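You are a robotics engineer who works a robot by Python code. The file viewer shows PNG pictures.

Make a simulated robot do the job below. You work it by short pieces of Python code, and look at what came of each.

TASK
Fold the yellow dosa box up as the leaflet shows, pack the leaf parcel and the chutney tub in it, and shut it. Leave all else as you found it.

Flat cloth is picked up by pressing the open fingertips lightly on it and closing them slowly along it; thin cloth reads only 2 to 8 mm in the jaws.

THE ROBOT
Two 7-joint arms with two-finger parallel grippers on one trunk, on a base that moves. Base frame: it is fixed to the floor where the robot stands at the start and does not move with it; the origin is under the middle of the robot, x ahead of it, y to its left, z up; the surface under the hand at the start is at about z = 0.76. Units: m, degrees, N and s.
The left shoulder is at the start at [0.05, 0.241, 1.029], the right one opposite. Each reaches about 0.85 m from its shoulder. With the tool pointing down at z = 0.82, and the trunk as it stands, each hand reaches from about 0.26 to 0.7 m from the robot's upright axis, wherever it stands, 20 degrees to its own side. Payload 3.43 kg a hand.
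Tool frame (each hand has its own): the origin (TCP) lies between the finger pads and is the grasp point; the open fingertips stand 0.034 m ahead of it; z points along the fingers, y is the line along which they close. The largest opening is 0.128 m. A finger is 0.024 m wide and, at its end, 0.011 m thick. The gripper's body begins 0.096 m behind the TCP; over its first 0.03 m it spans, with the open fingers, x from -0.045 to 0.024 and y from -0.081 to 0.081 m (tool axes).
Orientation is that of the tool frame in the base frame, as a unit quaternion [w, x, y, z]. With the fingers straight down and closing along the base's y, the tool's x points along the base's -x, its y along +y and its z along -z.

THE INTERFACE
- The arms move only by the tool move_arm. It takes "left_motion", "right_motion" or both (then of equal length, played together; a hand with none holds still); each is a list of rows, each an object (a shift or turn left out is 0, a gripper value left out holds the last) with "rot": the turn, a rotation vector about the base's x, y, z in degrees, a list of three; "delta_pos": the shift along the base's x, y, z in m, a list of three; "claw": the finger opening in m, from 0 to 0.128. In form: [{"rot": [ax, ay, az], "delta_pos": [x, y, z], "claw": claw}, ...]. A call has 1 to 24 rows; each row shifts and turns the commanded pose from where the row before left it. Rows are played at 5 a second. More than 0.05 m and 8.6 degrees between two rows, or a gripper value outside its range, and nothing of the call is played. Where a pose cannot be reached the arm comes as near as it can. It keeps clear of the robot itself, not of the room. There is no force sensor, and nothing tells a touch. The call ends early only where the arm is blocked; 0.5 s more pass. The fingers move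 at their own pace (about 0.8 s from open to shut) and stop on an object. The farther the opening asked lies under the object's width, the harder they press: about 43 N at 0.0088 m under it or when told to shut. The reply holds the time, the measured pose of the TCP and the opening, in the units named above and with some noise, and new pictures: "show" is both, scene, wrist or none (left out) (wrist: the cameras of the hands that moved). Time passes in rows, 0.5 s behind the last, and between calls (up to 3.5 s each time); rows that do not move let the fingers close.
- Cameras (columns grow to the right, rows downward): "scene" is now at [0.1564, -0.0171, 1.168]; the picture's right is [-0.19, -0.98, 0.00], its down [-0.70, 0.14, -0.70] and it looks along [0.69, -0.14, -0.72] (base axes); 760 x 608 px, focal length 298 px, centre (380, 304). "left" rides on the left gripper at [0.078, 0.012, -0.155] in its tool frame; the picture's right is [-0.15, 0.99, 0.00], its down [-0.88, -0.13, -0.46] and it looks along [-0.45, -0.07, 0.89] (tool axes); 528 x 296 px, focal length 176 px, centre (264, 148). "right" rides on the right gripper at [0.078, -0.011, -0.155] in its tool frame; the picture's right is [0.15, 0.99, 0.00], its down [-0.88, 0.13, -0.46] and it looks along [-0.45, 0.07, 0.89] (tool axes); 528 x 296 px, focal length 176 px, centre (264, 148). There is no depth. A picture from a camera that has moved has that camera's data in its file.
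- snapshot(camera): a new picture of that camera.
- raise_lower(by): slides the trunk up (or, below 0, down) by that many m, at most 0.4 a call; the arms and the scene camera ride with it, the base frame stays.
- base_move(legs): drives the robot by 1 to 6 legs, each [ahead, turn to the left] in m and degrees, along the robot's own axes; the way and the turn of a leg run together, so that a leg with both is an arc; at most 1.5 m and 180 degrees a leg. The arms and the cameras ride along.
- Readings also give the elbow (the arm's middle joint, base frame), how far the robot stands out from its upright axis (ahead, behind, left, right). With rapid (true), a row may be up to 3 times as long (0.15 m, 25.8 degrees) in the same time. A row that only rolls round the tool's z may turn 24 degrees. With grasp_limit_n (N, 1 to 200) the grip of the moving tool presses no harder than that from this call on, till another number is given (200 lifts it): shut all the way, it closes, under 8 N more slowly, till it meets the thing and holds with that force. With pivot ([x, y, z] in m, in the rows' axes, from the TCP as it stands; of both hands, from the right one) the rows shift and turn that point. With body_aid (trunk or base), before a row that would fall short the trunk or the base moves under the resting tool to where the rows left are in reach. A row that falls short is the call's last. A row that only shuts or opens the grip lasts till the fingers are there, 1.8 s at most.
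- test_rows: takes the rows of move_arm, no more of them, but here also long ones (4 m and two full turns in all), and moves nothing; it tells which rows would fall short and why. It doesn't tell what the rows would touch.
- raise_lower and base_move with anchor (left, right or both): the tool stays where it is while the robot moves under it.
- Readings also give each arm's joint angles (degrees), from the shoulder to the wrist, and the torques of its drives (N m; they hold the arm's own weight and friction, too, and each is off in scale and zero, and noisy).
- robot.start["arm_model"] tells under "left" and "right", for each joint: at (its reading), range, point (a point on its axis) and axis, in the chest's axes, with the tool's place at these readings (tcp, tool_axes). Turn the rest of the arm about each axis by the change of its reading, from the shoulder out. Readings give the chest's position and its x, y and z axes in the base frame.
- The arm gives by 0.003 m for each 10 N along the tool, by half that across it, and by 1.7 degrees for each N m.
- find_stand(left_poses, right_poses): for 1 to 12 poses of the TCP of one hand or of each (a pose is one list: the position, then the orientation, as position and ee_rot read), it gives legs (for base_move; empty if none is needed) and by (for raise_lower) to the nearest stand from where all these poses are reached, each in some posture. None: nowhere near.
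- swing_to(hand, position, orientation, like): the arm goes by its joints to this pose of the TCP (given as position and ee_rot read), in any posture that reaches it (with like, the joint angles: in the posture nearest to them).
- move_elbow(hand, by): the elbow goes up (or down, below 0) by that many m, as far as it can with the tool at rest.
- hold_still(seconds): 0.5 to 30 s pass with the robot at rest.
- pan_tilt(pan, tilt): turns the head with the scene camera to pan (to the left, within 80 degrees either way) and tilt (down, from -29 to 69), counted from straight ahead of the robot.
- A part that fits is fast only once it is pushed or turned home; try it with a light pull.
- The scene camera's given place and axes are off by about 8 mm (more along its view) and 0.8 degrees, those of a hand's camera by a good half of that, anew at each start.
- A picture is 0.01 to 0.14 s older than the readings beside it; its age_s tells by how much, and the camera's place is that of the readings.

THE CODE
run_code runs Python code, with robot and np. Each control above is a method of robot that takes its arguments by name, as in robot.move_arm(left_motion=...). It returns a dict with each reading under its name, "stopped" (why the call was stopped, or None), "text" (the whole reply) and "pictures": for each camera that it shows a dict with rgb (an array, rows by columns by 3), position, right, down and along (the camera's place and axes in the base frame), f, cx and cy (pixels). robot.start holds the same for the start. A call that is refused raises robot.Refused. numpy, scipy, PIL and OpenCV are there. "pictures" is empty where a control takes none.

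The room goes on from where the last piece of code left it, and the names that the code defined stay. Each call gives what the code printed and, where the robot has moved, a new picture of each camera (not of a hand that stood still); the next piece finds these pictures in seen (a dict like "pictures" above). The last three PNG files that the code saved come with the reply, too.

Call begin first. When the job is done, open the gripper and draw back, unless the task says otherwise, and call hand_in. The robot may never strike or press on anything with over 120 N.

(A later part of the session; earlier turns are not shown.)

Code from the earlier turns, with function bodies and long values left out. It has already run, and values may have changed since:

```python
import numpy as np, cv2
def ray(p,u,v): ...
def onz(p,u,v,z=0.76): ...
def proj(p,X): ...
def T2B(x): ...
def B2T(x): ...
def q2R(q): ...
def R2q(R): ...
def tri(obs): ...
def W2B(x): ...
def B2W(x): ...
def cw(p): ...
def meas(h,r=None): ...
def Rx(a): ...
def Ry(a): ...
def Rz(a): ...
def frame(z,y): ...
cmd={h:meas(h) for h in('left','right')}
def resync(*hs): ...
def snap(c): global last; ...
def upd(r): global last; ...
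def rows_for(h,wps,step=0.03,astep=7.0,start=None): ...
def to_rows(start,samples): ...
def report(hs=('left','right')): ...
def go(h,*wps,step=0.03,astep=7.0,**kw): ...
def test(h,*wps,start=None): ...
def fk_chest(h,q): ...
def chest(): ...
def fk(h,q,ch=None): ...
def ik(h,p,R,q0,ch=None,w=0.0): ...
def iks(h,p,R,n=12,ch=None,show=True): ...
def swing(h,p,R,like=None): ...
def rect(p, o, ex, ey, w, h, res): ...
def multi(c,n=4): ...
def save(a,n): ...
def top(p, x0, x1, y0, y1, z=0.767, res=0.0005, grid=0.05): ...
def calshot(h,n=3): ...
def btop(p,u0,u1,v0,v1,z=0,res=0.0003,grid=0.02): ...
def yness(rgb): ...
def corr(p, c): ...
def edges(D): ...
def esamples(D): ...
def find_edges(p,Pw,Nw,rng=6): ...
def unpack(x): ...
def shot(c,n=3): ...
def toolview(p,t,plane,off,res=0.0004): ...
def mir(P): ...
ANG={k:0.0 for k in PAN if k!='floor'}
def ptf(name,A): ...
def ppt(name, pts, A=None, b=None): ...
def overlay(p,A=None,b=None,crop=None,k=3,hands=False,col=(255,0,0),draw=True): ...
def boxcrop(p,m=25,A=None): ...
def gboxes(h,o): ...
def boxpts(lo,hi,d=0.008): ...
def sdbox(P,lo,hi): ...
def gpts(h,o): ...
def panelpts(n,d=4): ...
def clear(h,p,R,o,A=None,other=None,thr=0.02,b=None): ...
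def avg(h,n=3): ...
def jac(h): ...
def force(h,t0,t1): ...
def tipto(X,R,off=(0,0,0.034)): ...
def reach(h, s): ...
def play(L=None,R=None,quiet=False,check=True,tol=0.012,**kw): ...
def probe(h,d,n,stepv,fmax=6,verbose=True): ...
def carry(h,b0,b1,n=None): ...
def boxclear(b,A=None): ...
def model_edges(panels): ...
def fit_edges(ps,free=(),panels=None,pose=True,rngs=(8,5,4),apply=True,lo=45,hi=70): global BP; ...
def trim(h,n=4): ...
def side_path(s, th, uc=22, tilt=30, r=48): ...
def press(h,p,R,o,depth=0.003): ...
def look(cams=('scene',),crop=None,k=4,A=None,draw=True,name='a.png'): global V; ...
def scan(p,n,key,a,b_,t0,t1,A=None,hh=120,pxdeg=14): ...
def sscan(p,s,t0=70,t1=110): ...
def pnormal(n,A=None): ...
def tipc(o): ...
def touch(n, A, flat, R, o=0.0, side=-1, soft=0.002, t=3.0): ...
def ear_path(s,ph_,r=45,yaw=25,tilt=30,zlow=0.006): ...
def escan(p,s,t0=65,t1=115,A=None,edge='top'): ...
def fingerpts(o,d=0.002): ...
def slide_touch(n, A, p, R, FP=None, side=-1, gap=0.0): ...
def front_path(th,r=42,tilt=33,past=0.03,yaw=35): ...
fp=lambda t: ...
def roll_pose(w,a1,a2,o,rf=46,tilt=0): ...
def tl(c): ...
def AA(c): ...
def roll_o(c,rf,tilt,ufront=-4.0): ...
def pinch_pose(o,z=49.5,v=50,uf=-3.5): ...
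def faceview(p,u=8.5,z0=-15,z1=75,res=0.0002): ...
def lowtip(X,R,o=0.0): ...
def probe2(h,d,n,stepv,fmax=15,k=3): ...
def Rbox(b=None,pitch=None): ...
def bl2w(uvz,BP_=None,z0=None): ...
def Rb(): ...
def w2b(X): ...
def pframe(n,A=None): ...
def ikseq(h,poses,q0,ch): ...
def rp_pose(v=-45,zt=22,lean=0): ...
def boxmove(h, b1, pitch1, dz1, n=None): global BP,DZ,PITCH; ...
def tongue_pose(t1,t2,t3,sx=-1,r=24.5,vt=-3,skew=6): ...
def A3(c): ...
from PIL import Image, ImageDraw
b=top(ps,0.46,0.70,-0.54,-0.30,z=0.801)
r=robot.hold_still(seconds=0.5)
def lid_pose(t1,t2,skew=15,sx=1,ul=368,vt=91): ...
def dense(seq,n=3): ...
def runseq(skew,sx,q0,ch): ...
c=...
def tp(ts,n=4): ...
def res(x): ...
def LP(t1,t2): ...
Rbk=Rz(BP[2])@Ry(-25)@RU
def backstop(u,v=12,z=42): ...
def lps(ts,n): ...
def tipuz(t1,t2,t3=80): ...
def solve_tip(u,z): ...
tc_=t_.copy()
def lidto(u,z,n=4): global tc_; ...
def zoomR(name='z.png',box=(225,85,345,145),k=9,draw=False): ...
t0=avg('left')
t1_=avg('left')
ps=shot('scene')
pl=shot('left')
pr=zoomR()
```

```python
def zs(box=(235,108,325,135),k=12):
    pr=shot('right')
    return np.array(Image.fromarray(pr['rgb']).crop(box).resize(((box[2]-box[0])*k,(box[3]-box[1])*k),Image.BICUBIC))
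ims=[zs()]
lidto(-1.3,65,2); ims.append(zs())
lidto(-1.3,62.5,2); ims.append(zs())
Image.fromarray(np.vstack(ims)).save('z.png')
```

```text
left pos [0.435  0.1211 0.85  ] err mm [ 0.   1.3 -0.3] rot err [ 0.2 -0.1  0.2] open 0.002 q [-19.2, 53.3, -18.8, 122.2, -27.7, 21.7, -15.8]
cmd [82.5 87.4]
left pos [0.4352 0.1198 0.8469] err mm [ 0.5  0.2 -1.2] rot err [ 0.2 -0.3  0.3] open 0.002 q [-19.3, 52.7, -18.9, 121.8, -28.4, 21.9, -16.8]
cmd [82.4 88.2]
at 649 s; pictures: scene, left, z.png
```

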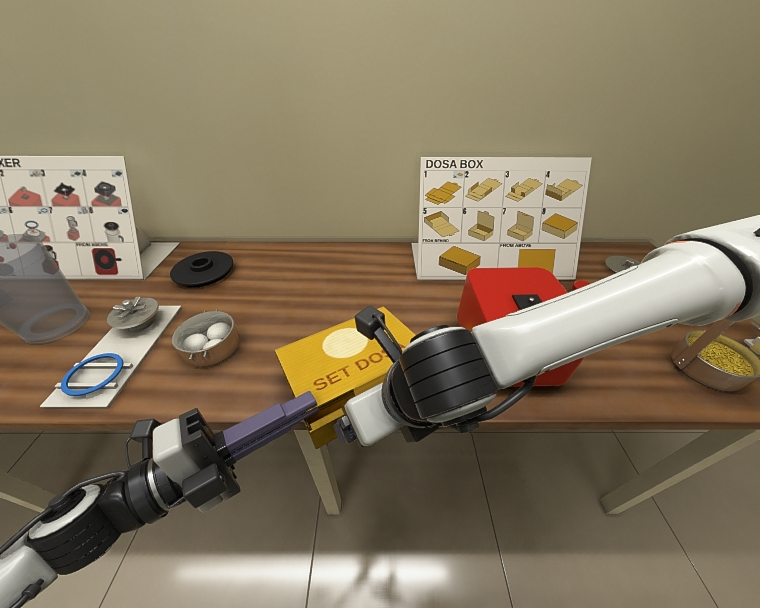

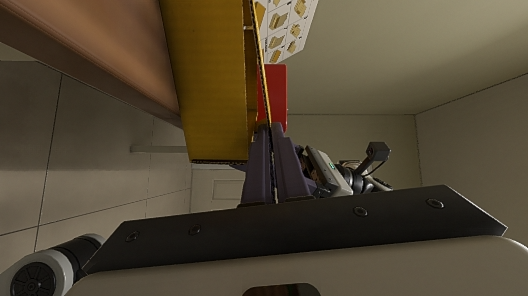

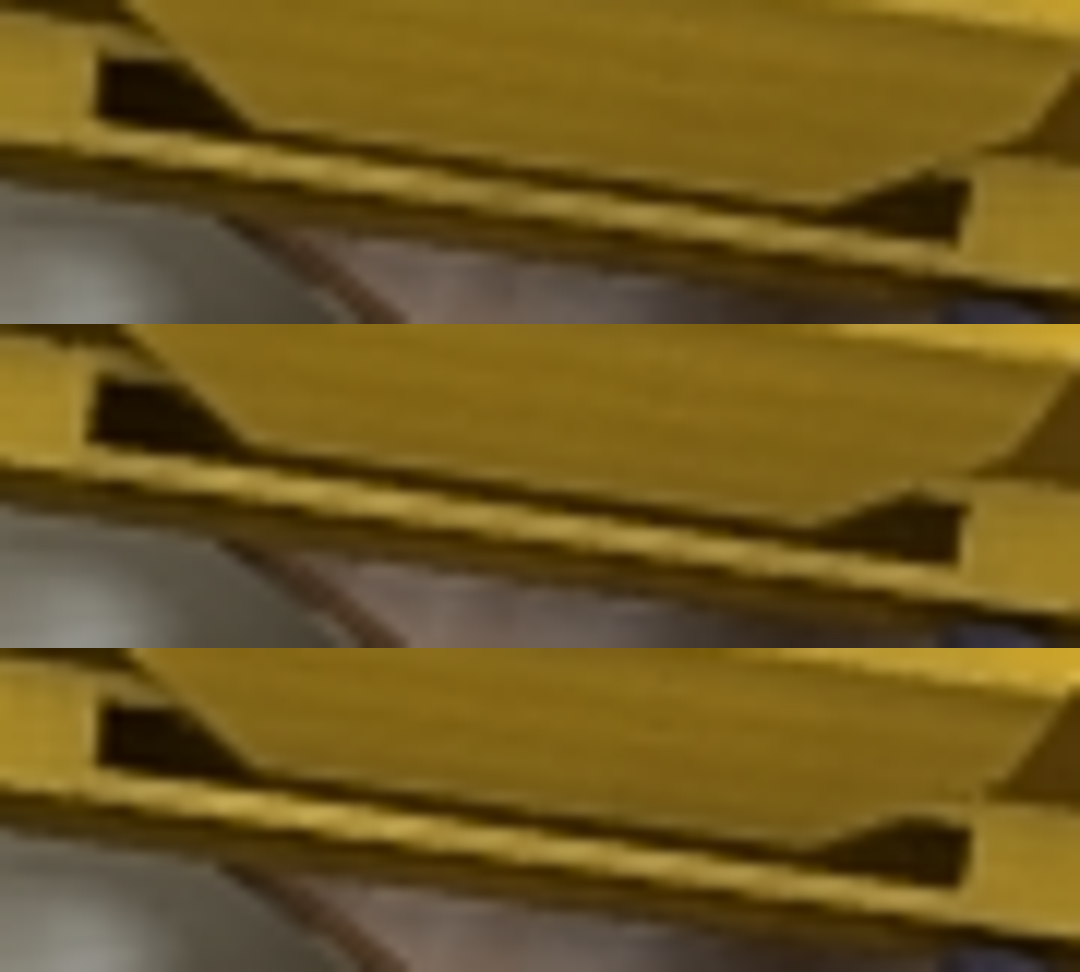

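```python
ims=[]
def errz(h='left'):
    return (meas(h)[0]-cmd[h][0])*1000
for u,z in [(-1.6,59.5),(-2.4,56.5),(-3.4,53.5)]:
    lidto(u,z,2); ims.append(zs())
    if errz()[2]>3: print('resistance'); break
Image.fromarray(np.vstack(ims)).save('z.png')
```

```text
left pos [0.4367 0.1191 0.8464] err mm [ 2.6 -0.2  0.9] rot err [ 0.2 -0.   0.1] open 0.002 q [-19.2, 52.4, -19.0, 121.4, -28.8, 22.3, -17.4]
cmd [82.8 89. ]
left pos [0.4342 0.119  0.8436] err mm [1.3 0.3 0.6] rot err [0.2 0.  0.1] open 0.002 q [-19.5, 51.8, -18.9, 121.1, -29.3, 22.6, -18.4]
cmd [83.6 89.2]
left pos [0.4334 0.1185 0.8419] err mm [1.7 0.6 1.5] rot err [-0.1  0.1  0.2] open 0.002 q [-19.8, 51.1, -18.8, 120.9, -29.9, 22.9, -19.5]
cmd [84.6 89.2]
at 651 s; pictures: scene, left, z.png
```

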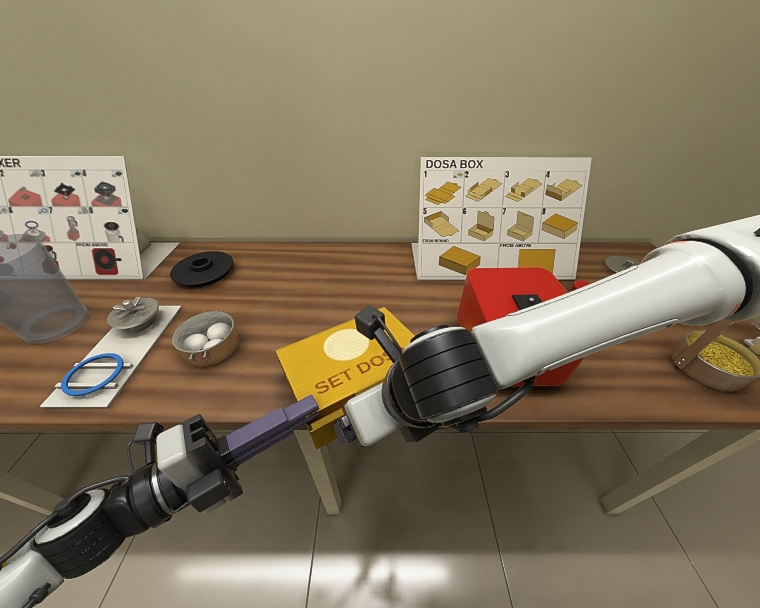

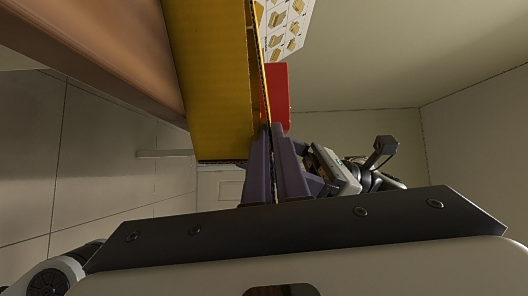

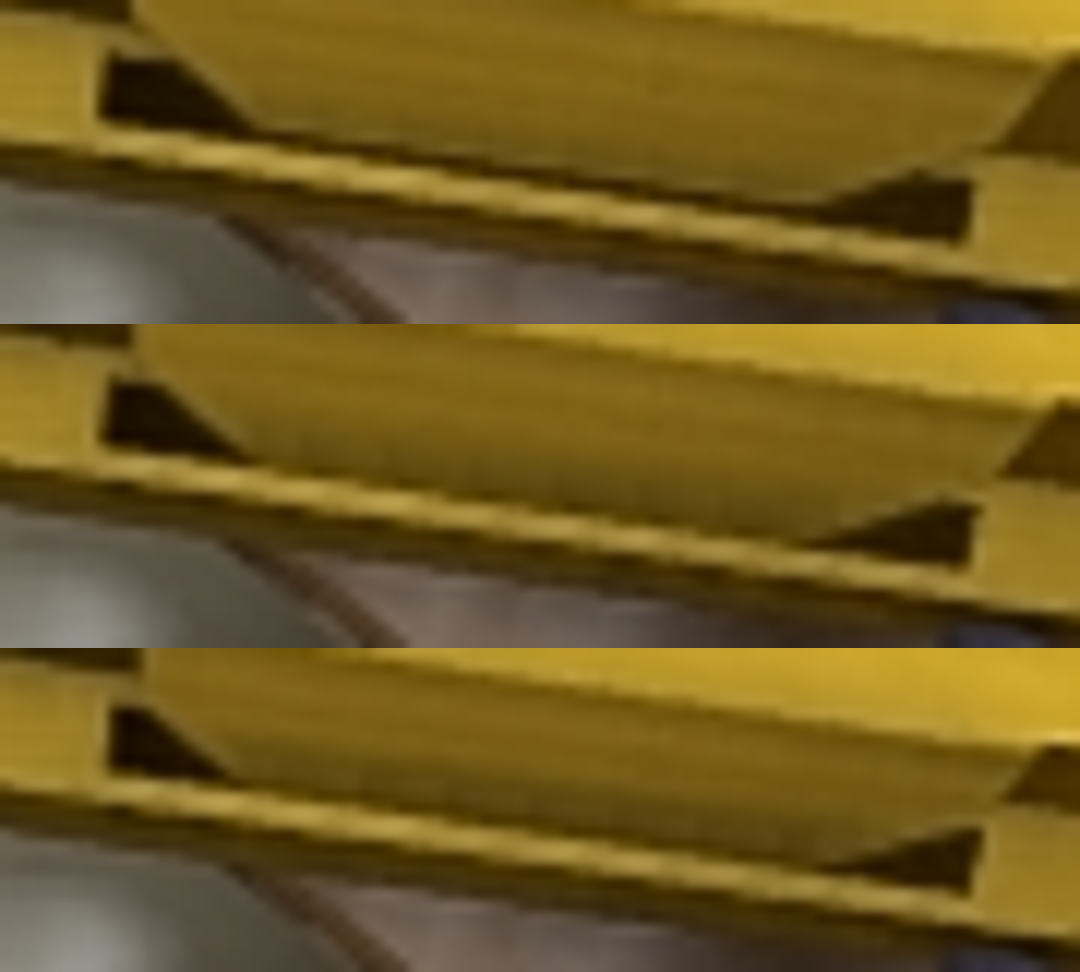

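```python
lidto(-4.3,51,2)
ims=[zs()]
Image.fromarray(np.vstack(ims)).save('z.png')
pL,RL=meas('left')[:2]
print('left tcp box',w2b(pL))
# lid surface height at u=14
def lidtop(u): 
    nrm=Rb().T@RL[:,1]; c=w2b(pL)
    return c[2]-(nrm[0]*(u-c[0]))/nrm[2]+1.5
print(lidtop(14))
def toppose(u,v,z): return bl2w(np.array([u,v,z])/1000.)-0.034*Rbk[:,2]+0.012*Rbk[:,0]
wps=[(backstop(-16),Rbk,0.11),(toppose(-38,-10,100),Rbk,0.05),(toppose(15,-12,98),Rbk,0.05)]
test('right',*wps)
for w in wps: print(clear('right',w[0],w[1],w[2],A3((81,93.5,80)),other=(pL,RL,0.003),thr=0.03))
```

```text
left pos [0.4318 0.1177 0.8392] err mm [1.3 0.4 1. ] rot err [-0.   0.1  0.2] open 0.002 q [-20.4, 50.5, -18.6, 120.8, -30.3, 23.2, -20.6]
cmd [85.6 89.2]
left tcp box [ 18.5192 125.6793  77.7   ]
79.62257485804822
every row is in reach
[(12.8, 'f+tip', 'front'), (18.0, 'f+tip', 'eR'), (34.1, 'other', 'f-tip')]
[]
[]
at 652 s; pictures: scene, z.png
```

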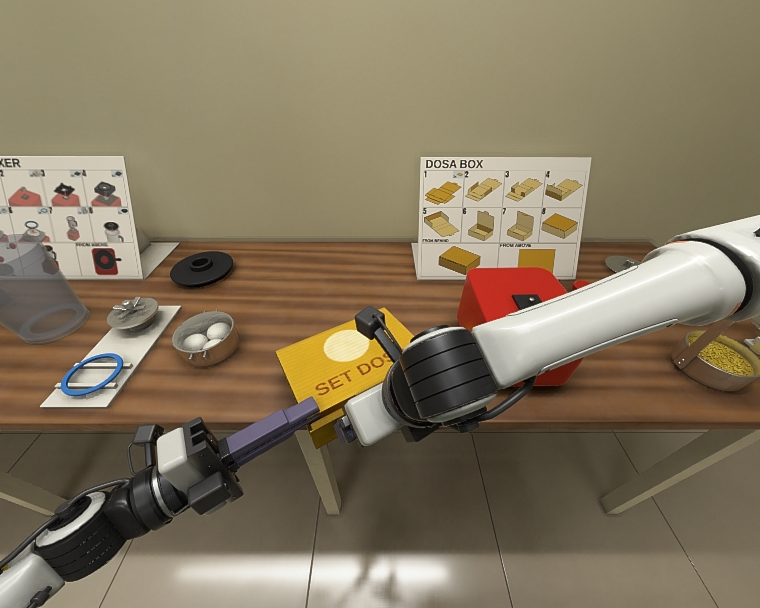

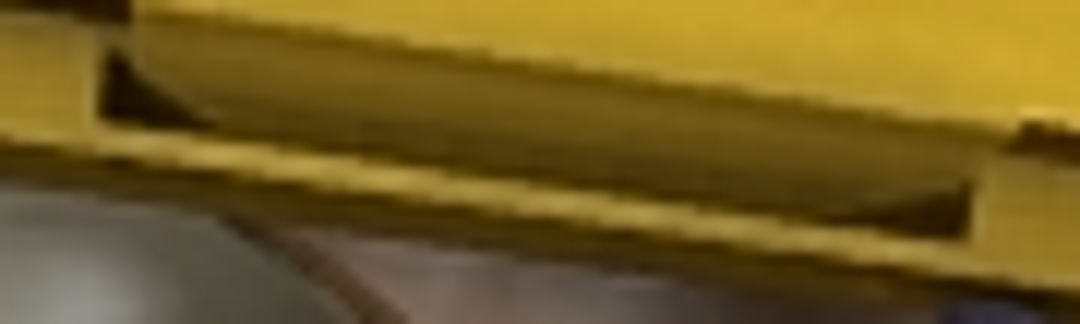

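```python
go('right',wps[0],step=0.006)
a=zs()
go('right',(toppose(-38,0,75),Rbk,0.11),wps[1],wps[2],step=0.015,quiet=True)
trim('right')
go('right',(toppose(17,-12,84),Rbk,0.05),step=0.008)
Image.fromarray(a).save('z.png')
pl=shot('left')
```

```text
right pos [ 0.4388 -0.0091  0.83  ] err mm [1.5 1.5 0.8] rot err [-0.1 -0.  -0.1] open 0.1101 q [97.1, 21.6, -109.6, 126.0, -120.8, 67.2, 82.8]
trim right [2.2 1.5 0.3] [-0.16 -0.18  0.05]
right pos [ 0.495  -0.0037  0.8816] err mm [-1.6  0.2  0.2] rot err [-0.2  0.2  0.1] open 0.0498 q [102.4, 22.7, -104.7, 115.8, -107.3, 65.4, 68.2]
at 658 s; pictures: scene, right, z.png
```

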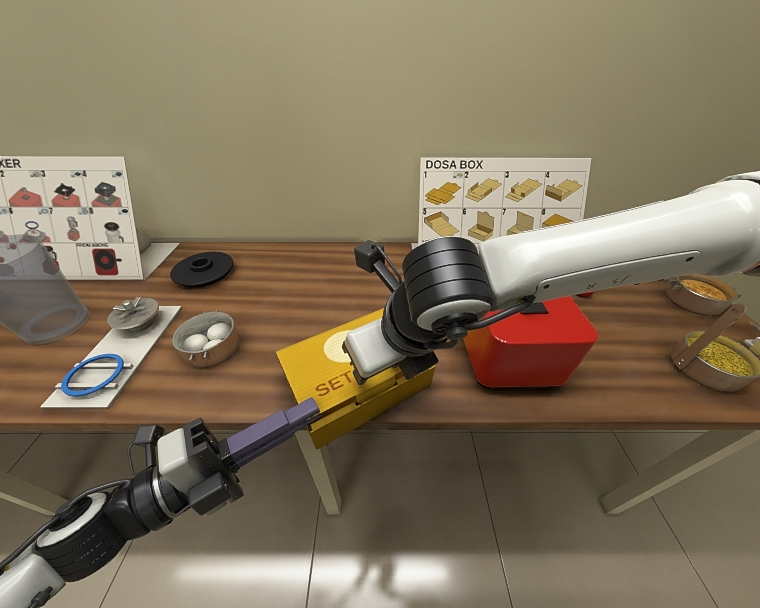

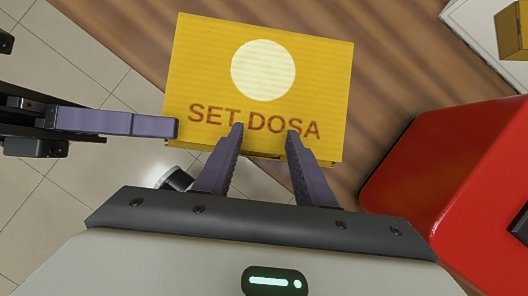

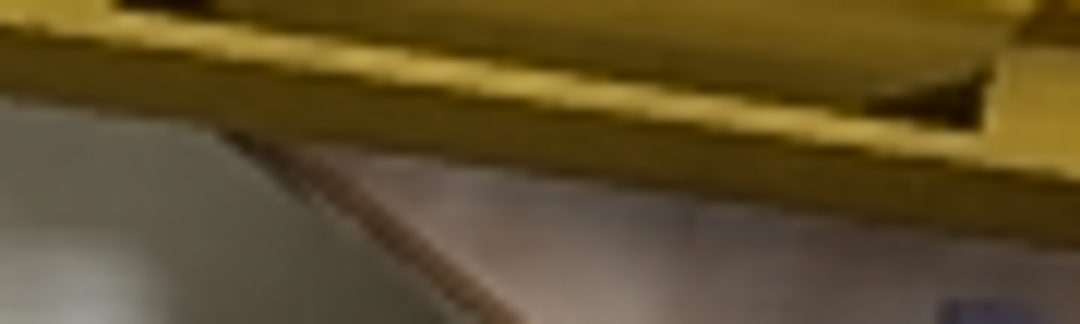

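```python
go('right',(toppose(17,-12,79.5),Rbk,0.05),step=0.004)
p,R=cmd['left']
go('left',(p+[0,0,0.0012],R,0.0065))
vv=Rb()[:,1]
go('left',(p+[0,0,0.0015]+vv*0.012,R,0.0065),(p+[0,0,0.002]+vv*0.045,R,0.0065),step=0.008)
go('left',(p+[0,0,0.002]+vv*0.06,R,0.07),step=0.015)
ANG.update(back=81,lid=93)
look(('scene','left','right'),draw=False)
```

```text
right pos [ 0.497  -0.0031  0.8765] err mm [ 0.3  0.8 -0.4] rot err [-0.   0.2  0.1] open 0.0498 q [101.9, 22.6, -105.0, 115.6, -107.9, 65.1, 68.3]
left pos [0.432  0.1178 0.839 ] err mm [ 1.4  0.6 -0.4] rot err [ 0.4  0.2 -0. ] open 0.0071 q [-20.2, 50.9, -18.7, 120.7, -30.4, 23.2, -20.4]
left pos [0.4101 0.1571 0.8408] err mm [2.2 0.9 0.6] rot err [0.4 0.2 0.1] open 0.0074 q [-32.3, 52.6, -6.8, 121.2, -26.1, 30.5, -23.8]
left pos [0.4007 0.1696 0.8412] err mm [0.2 0.5 1. ] rot err [0.4 0.3 0.1] open 0.0708 q [-36.2, 52.9, -2.9, 121.1, -24.9, 33.0, -24.7]
at 663 s; pictures: scene, right, left, a.png
```

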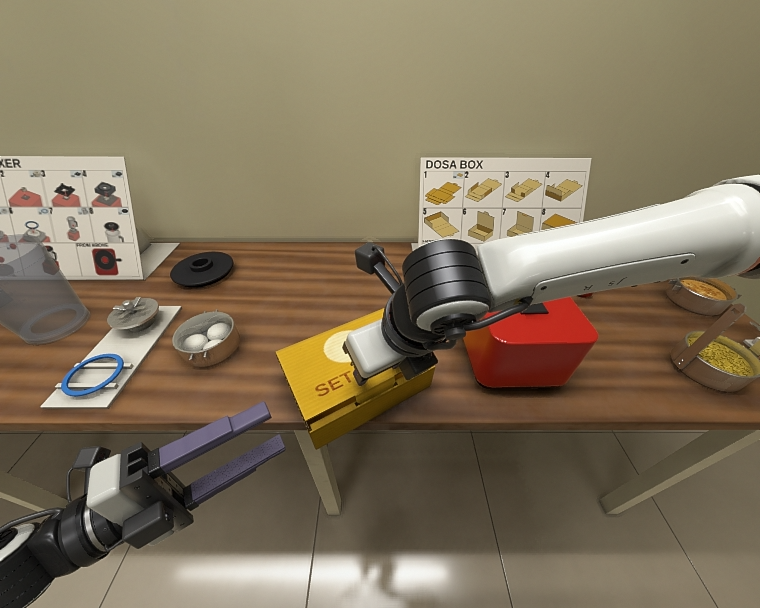

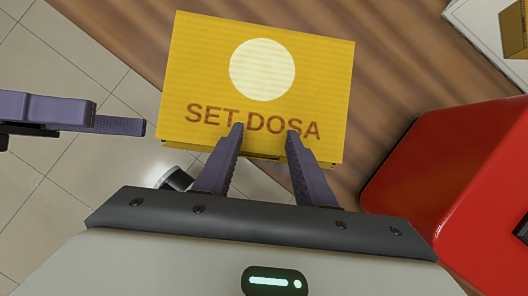

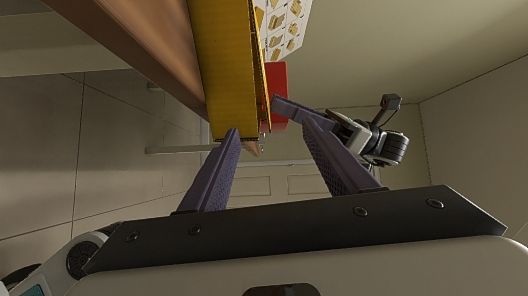

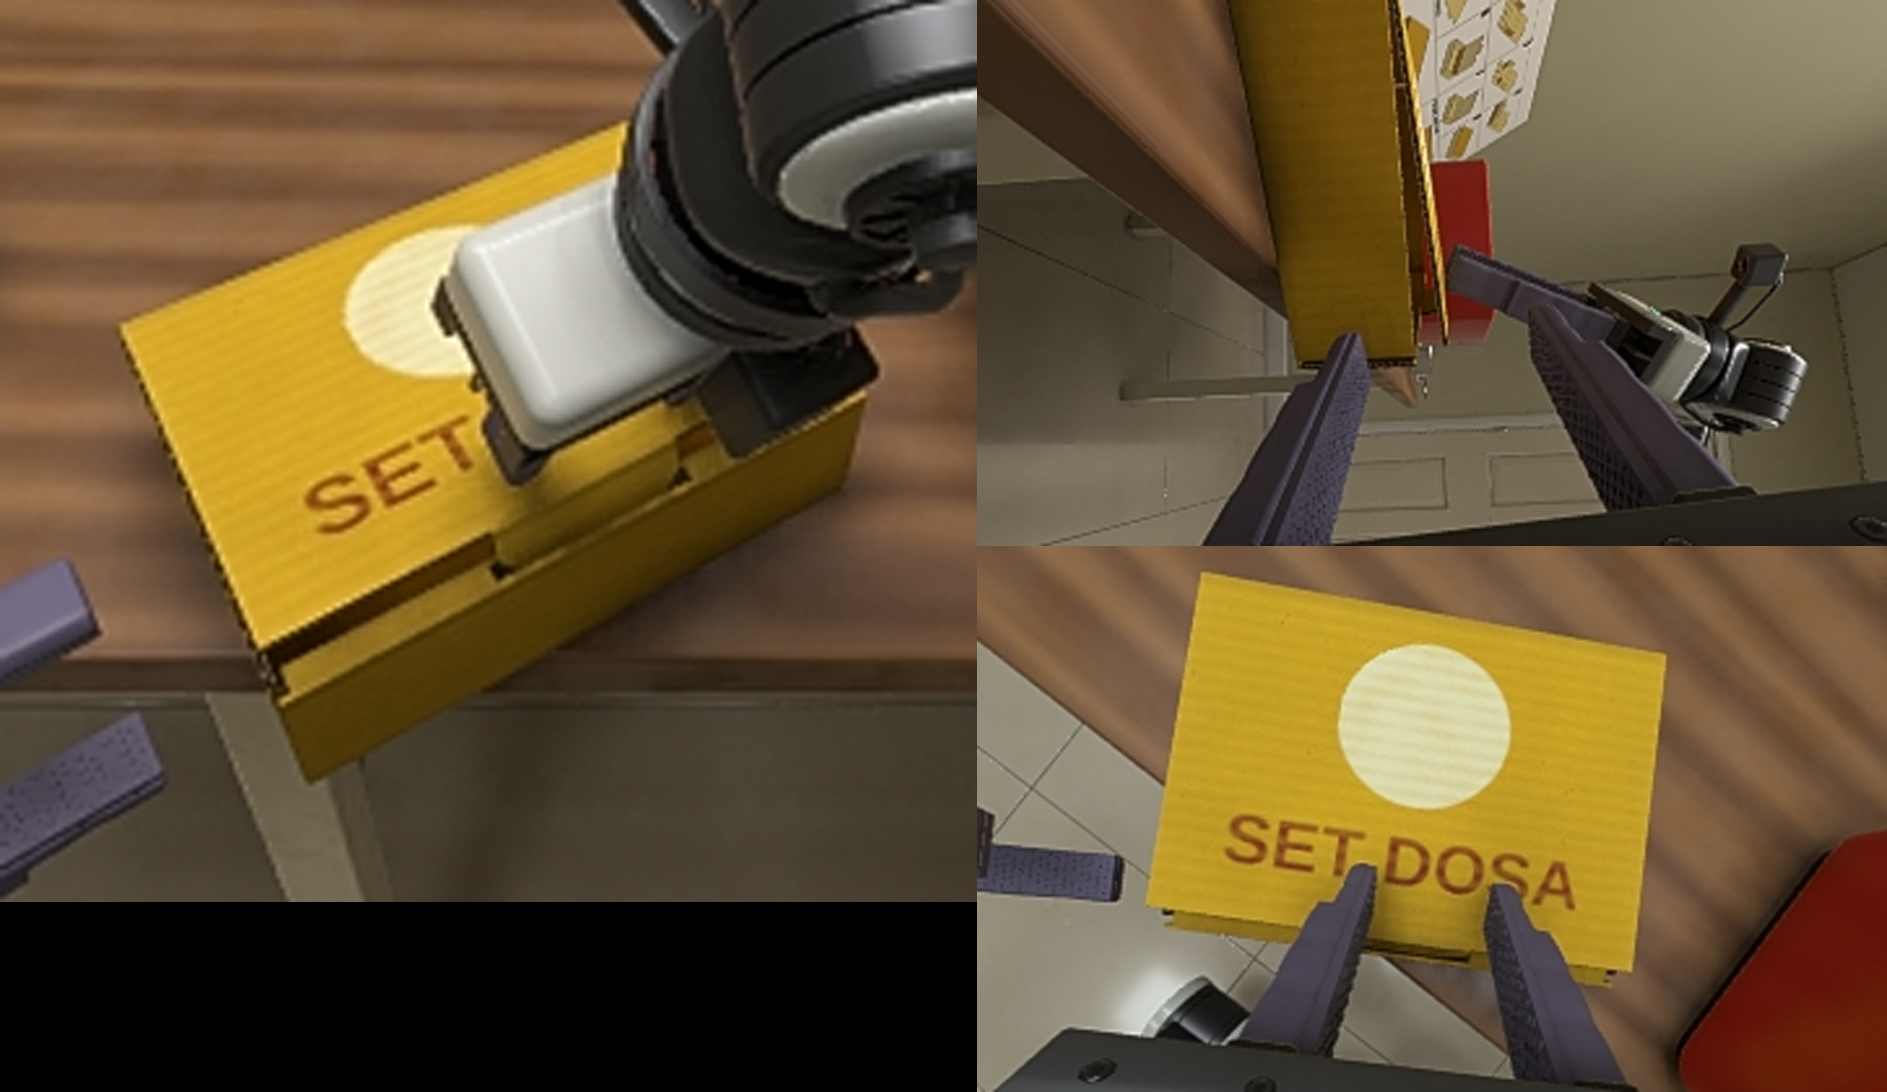

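```python
def zL(box=(215,80,315,150),k=6):
    pl=shot('left')
    im=Image.fromarray(pl['rgb']).crop(box).resize(((box[2]-box[0])*k,(box[3]-box[1])*k),Image.BICUBIC)
    return np.array(im.rotate(90,expand=True))
ims=[zL()]
for u,z in [(17,75),(16,71),(15,67),(14,63)]:
    go('right',(toppose(u,-12,z),Rbk,0.05),step=0.002)
    ims.append(zL())
    if errz('right')[2]>4: print('resistance'); break
Image.fromarray(np.hstack(ims)).save('z.png')
```

```text
right pos [ 0.4959 -0.005   0.8737] err mm [-0.8 -1.1  1.3] rot err [-0.2  0.2  0.1] open 0.0498 q [101.5, 22.6, -105.3, 115.7, -108.6, 65.0, 68.7]
right pos [ 0.495  -0.004   0.8686] err mm [-0.8  0.4  0.2] rot err [-0.2  0.2  0.1] open 0.0498 q [100.9, 22.4, -105.7, 115.8, -109.4, 64.8, 69.2]
right pos [ 0.4943 -0.0045  0.8659] err mm [-0.7  0.4  1.5] rot err [-0.1  0.1  0.1] open 0.0498 q [100.7, 22.4, -105.8, 116.0, -110.0, 64.8, 69.5]
right pos [ 0.4936 -0.0037  0.8634] err mm [-0.5  1.7  3. ] rot err [-0.1 -0.   0.1] open 0.0498 q [100.4, 22.5, -106.0, 116.2, -110.8, 64.6, 69.9]
at 666 s; pictures: scene, right
```

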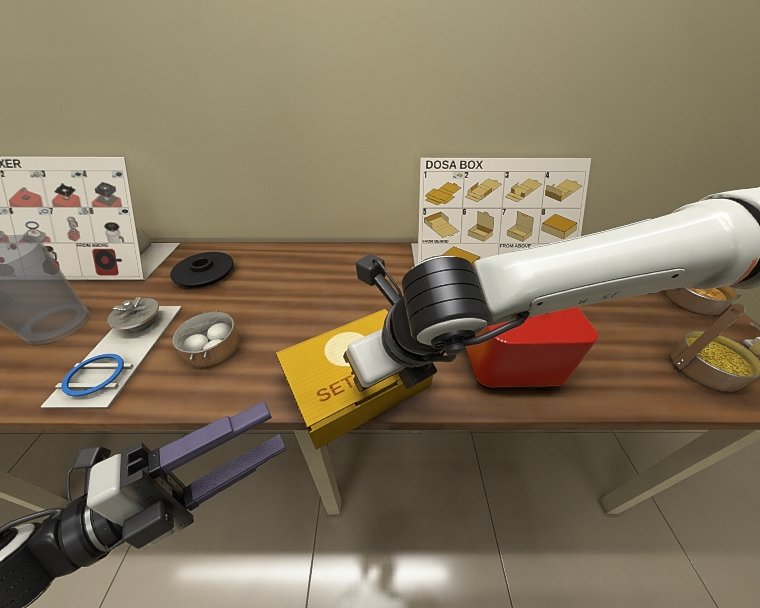

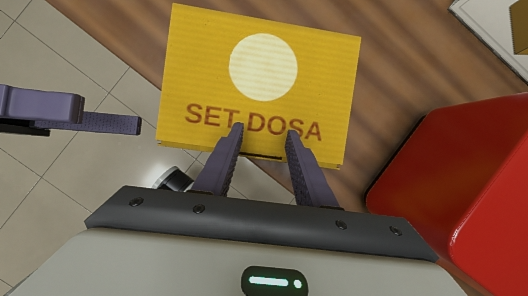

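```python
look(('scene','left'),draw=False,name='b.png')
Image.fromarray(np.hstack(ims[::2])).save('z2.png')
```

```text
at 666 s; pictures: b.png, z2.png
```

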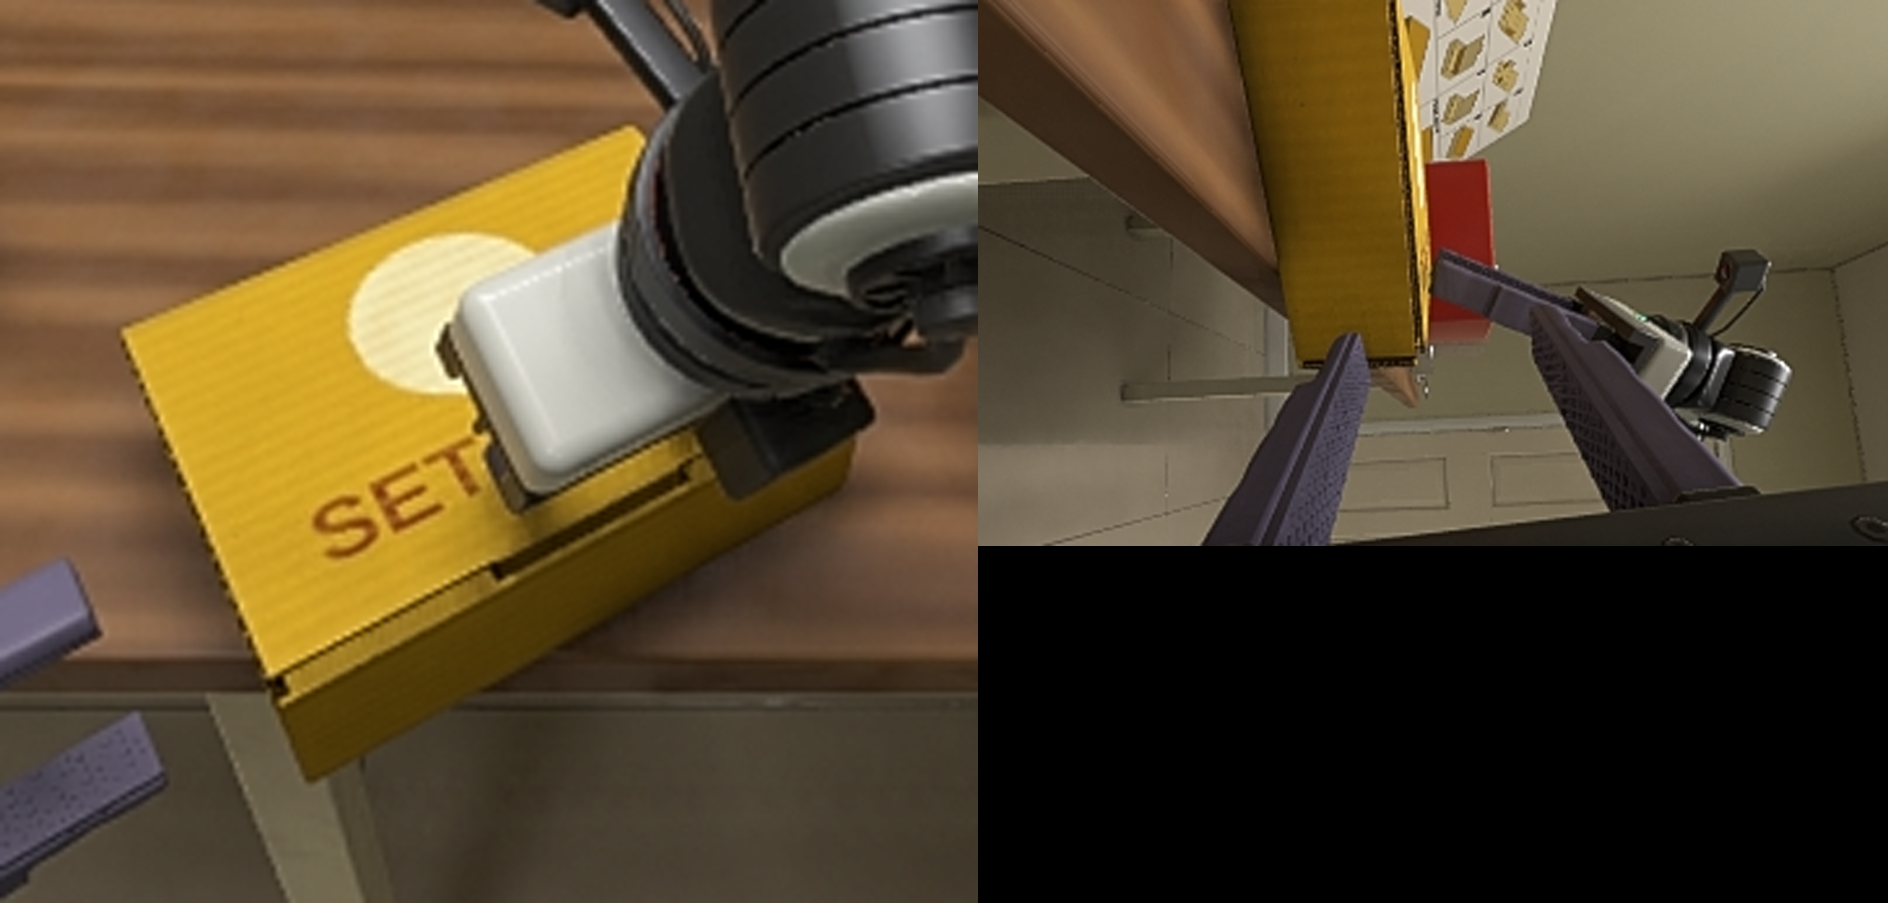

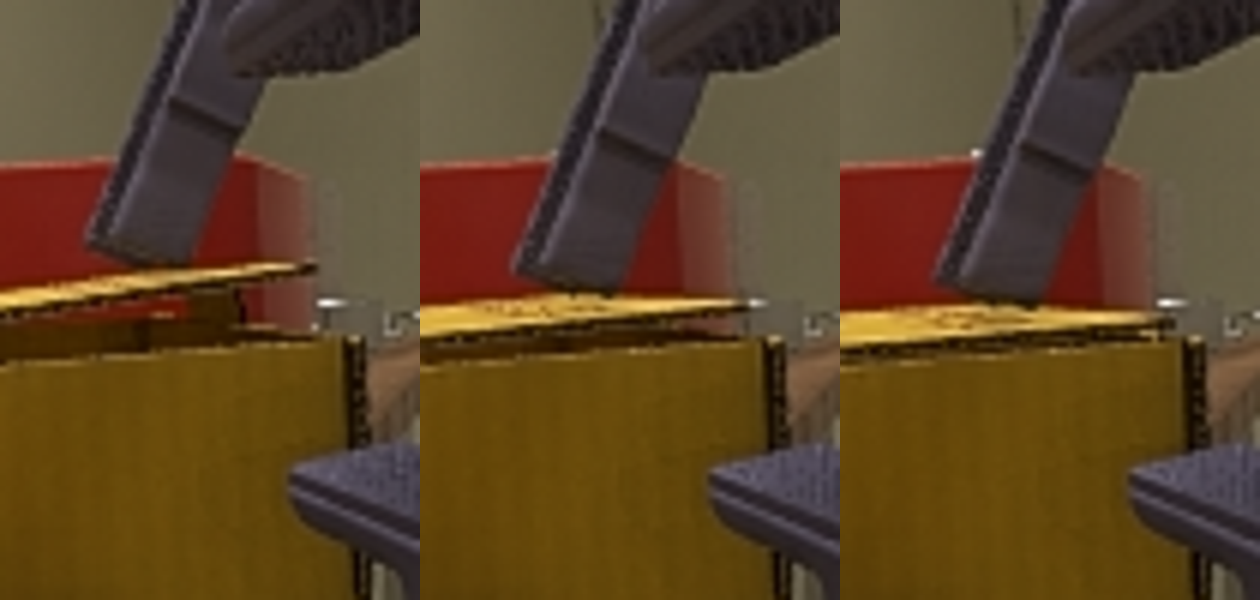

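```python
ims=[zL()]
for u,z in [(13,59),(12,55),(12,51)]:
    go('right',(toppose(u,-12,z),Rbk,0.05),step=0.002)
    ims.append(zL())
Image.fromarray(np.hstack(ims)).save('z2.png')
look(('scene','right'),draw=False,name='b.png')
```

```text
right pos [ 0.493  -0.0042  0.8643] err mm [-0.2  1.7  7.9] rot err [ 0.  -0.1 -0. ] open 0.0498 q [100.2, 22.6, -106.1, 116.4, -111.3, 64.5, 70.1]
right pos [ 0.4927 -0.0044  0.8641] err mm [ 0.4  2.  11.7] rot err [ 0.3 -0.7  0.2] open 0.0498 q [100.0, 22.9, -106.2, 116.8, -112.2, 64.4, 70.7]
time_s: 668.1
left_position: [0.7886, 0.2226, 0.8421]
left_ee_rot: [0.695, 0.71, -0.046, -0.108]
left_opening: 0.0708
left_joint angles: [-36.2, 52.9, -3.0, 121.0, -24.9, 33.0, -24.7]
left_joint torques: [1.96, 5.58, 2.41, 3.39, 0.6, 0.41, -0.01]
left_elbow: [0.7435, 0.7213, 0.9419]
right_position: [0.7294, 0.0339, 0.8639]
right_ee_rot: [0.03, 0.965, -0.13, 0.225]
right_opening: 0.0498
right_joint angles: [99.8, 23.0, -106.2, 117.0, -112.8, 64.3, 70.9]
right_joint torques: [0.86, -0.85, -4.34, 1.02, 1.9, 0.21, 0.1]
right_elbow: [0.418, -0.1359, 1.1512]
right joints allow a turn about the tool's z of: [150.0, -260.0]
trunk travel left (down, up): [-0.274, 0.127]
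robot x, y, heading: [0.4275, 0.3457, -46.1]
stands out: [0.475, 0.28, 0.561, 0.406]
chest position: [0.427, 0.3485, 1.1074]
chest axes: [[0.6971, -0.717, 0.0021], [0.717, 0.6971, 0.0002], [-0.0016, 0.0014, 1.0]]
head pan, tilt: [0.0, 42.1]
right pos [ 0.4926 -0.0045  0.8639] err mm [ 0.2  1.9 15.5] rot err [ 0.7 -1.1  0.1] open 0.0498 q [99.8, 23.0, -106.2, 117.0, -112.8, 64.3, 70.9]
Traceback (most recent call last):
  File "code149", line 3, in <module>
    go('right',(toppose(u,-12,z),Rbk,0.05),step=0.002)
    ~~^^^^^^^^^^^^^^^^^^^^^^^^^^^^^^^^^^^^^^^^^^^^^^^^
  File "code7", line 46, in go
    return play(**{'L' if h=='left' else 'R':s},**kw)
  File "code22", line 22, in play
    print(r['text']); report(sm.keys()); resync(*sm.keys()); raise RuntimeError('fell short or blocked')
                                                             ^^^^^^^^^^^^^^^^^^^^^^^^^^^^^^^^^^^^^^^^^^^
RuntimeError: fell short or blocked
at 668 s; pictures: scene
```

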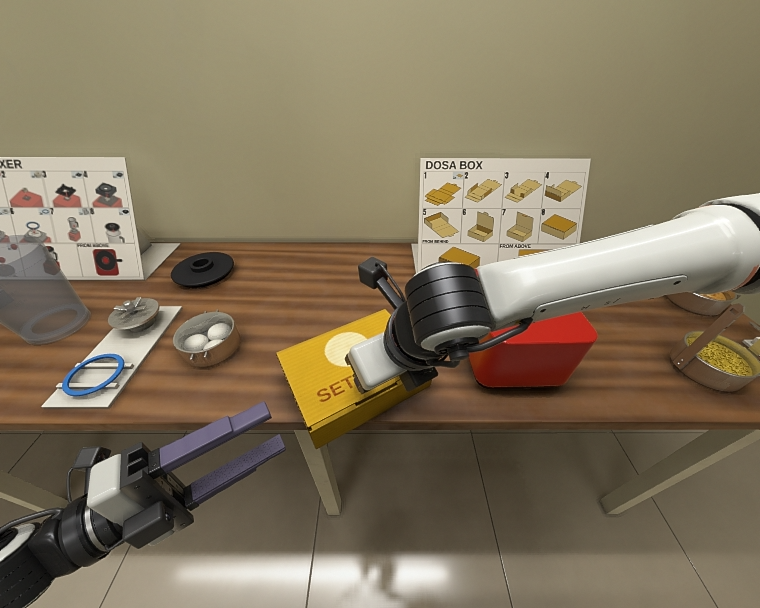

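```python
a=zL()
p,R=cmd['right']
go('right',(p+[0,0,0.02],R,0.05),(p+[0,0,0.06],R,0.05),step=0.008,check=False)
resync('right'); report()
b=zL()
r=robot.hold_still(seconds=5); upd(r)
c=zL()
Image.fromarray(np.hstack([a,b,c])).save('z2.png')
look(('scene','right'),draw=False,name='b.png')
```

```text
time_s: 670.1
left_position: [0.791, 0.221, 0.8411]
left_ee_rot: [0.694, 0.711, -0.045, -0.108]
left_opening: 0.0708
left_joint angles: [-36.6, 53.4, -2.3, 121.9, -24.7, 32.5, -24.3]
left_joint torques: [1.75, 5.58, 2.61, 4.19, 0.65, 0.36, 0.0]
left_elbow: [0.7476, 0.7211, 0.9438]
right_position: [0.7275, 0.0343, 0.9096]
right_ee_rot: [0.027, 0.968, -0.131, 0.214]
right_opening: 0.0498
right_joint angles: [106.1, 23.8, -102.1, 117.1, -102.4, 67.3, 67.2]
right_joint torques: [12.03, 0.66, 5.09, -0.93, -0.39, -0.2, 0.09]
right_elbow: [0.4095, -0.1332, 1.1772]
right joints allow a turn about the tool's z of: [110.0, -240.0]
trunk travel left (down, up): [-0.274, 0.127]
robot x, y, heading: [0.4275, 0.3457, -46.1]
stands out: [0.472, 0.28, 0.563, 0.408]
chest position: [0.4267, 0.3468, 1.1023]
chest axes: [[0.6971, -0.717, 0.0001], [0.717, 0.6971, 0.0], [-0.0001, 0.0001, 1.0]]
head pan, tilt: [0.0, 42.1]
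right pos [ 0.491  -0.0056  0.9096] err mm [ -1.6  -1.1 -14.3] rot err [-0.5  1.3 -0. ] open 0.0498 q [106.1, 23.8, -102.1, 117.1, -102.4, 67.3, 67.2]
Traceback (most recent call last):
  File "code150", line 3, in <module>
    go('right',(p+[0,0,0.02],R,0.05),(p+[0,0,0.06],R,0.05),step=0.008,check=False)
    ~~^^^^^^^^^^^^^^^^^^^^^^^^^^^^^^^^^^^^^^^^^^^^^^^^^^^^^^^^^^^^^^^^^^^^^^^^^^^^
  File "code7", line 46, in go
    return play(**{'L' if h=='left' else 'R':s},**kw)
  File "code22", line 22, in play
    print(r['text']); report(sm.keys()); resync(*sm.keys()); raise RuntimeError('fell short or blocked')
                                                             ^^^^^^^^^^^^^^^^^^^^^^^^^^^^^^^^^^^^^^^^^^^
RuntimeError: fell short or blocked
at 670 s; pictures: scene, right
```

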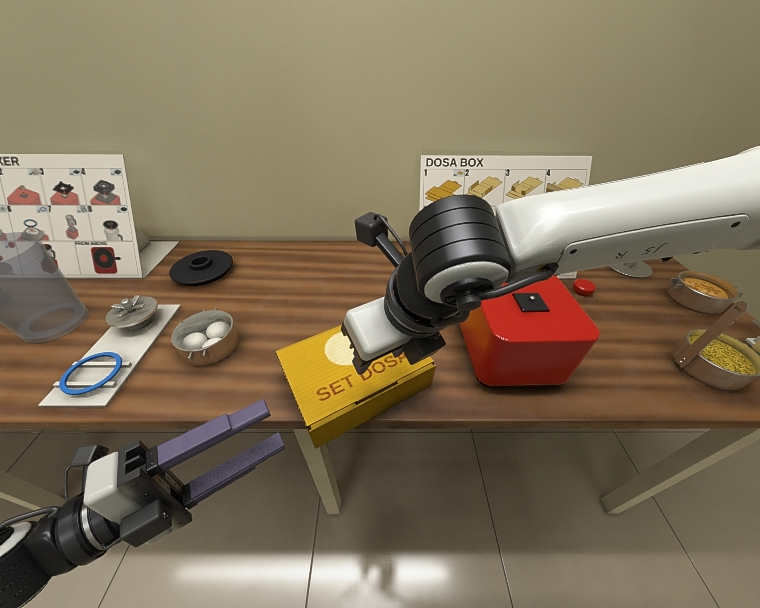

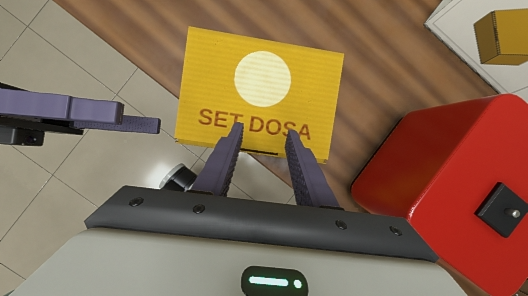

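```python
resync('right')
b=zL()
r=robot.hold_still(seconds=5); upd(r)
c=zL()
Image.fromarray(np.hstack([a,b,c])).save('z2.png')
look(('scene','left','right'),draw=False,name='b.png')
```

```text
at 675 s; pictures: scene, z2.png, b.png
```

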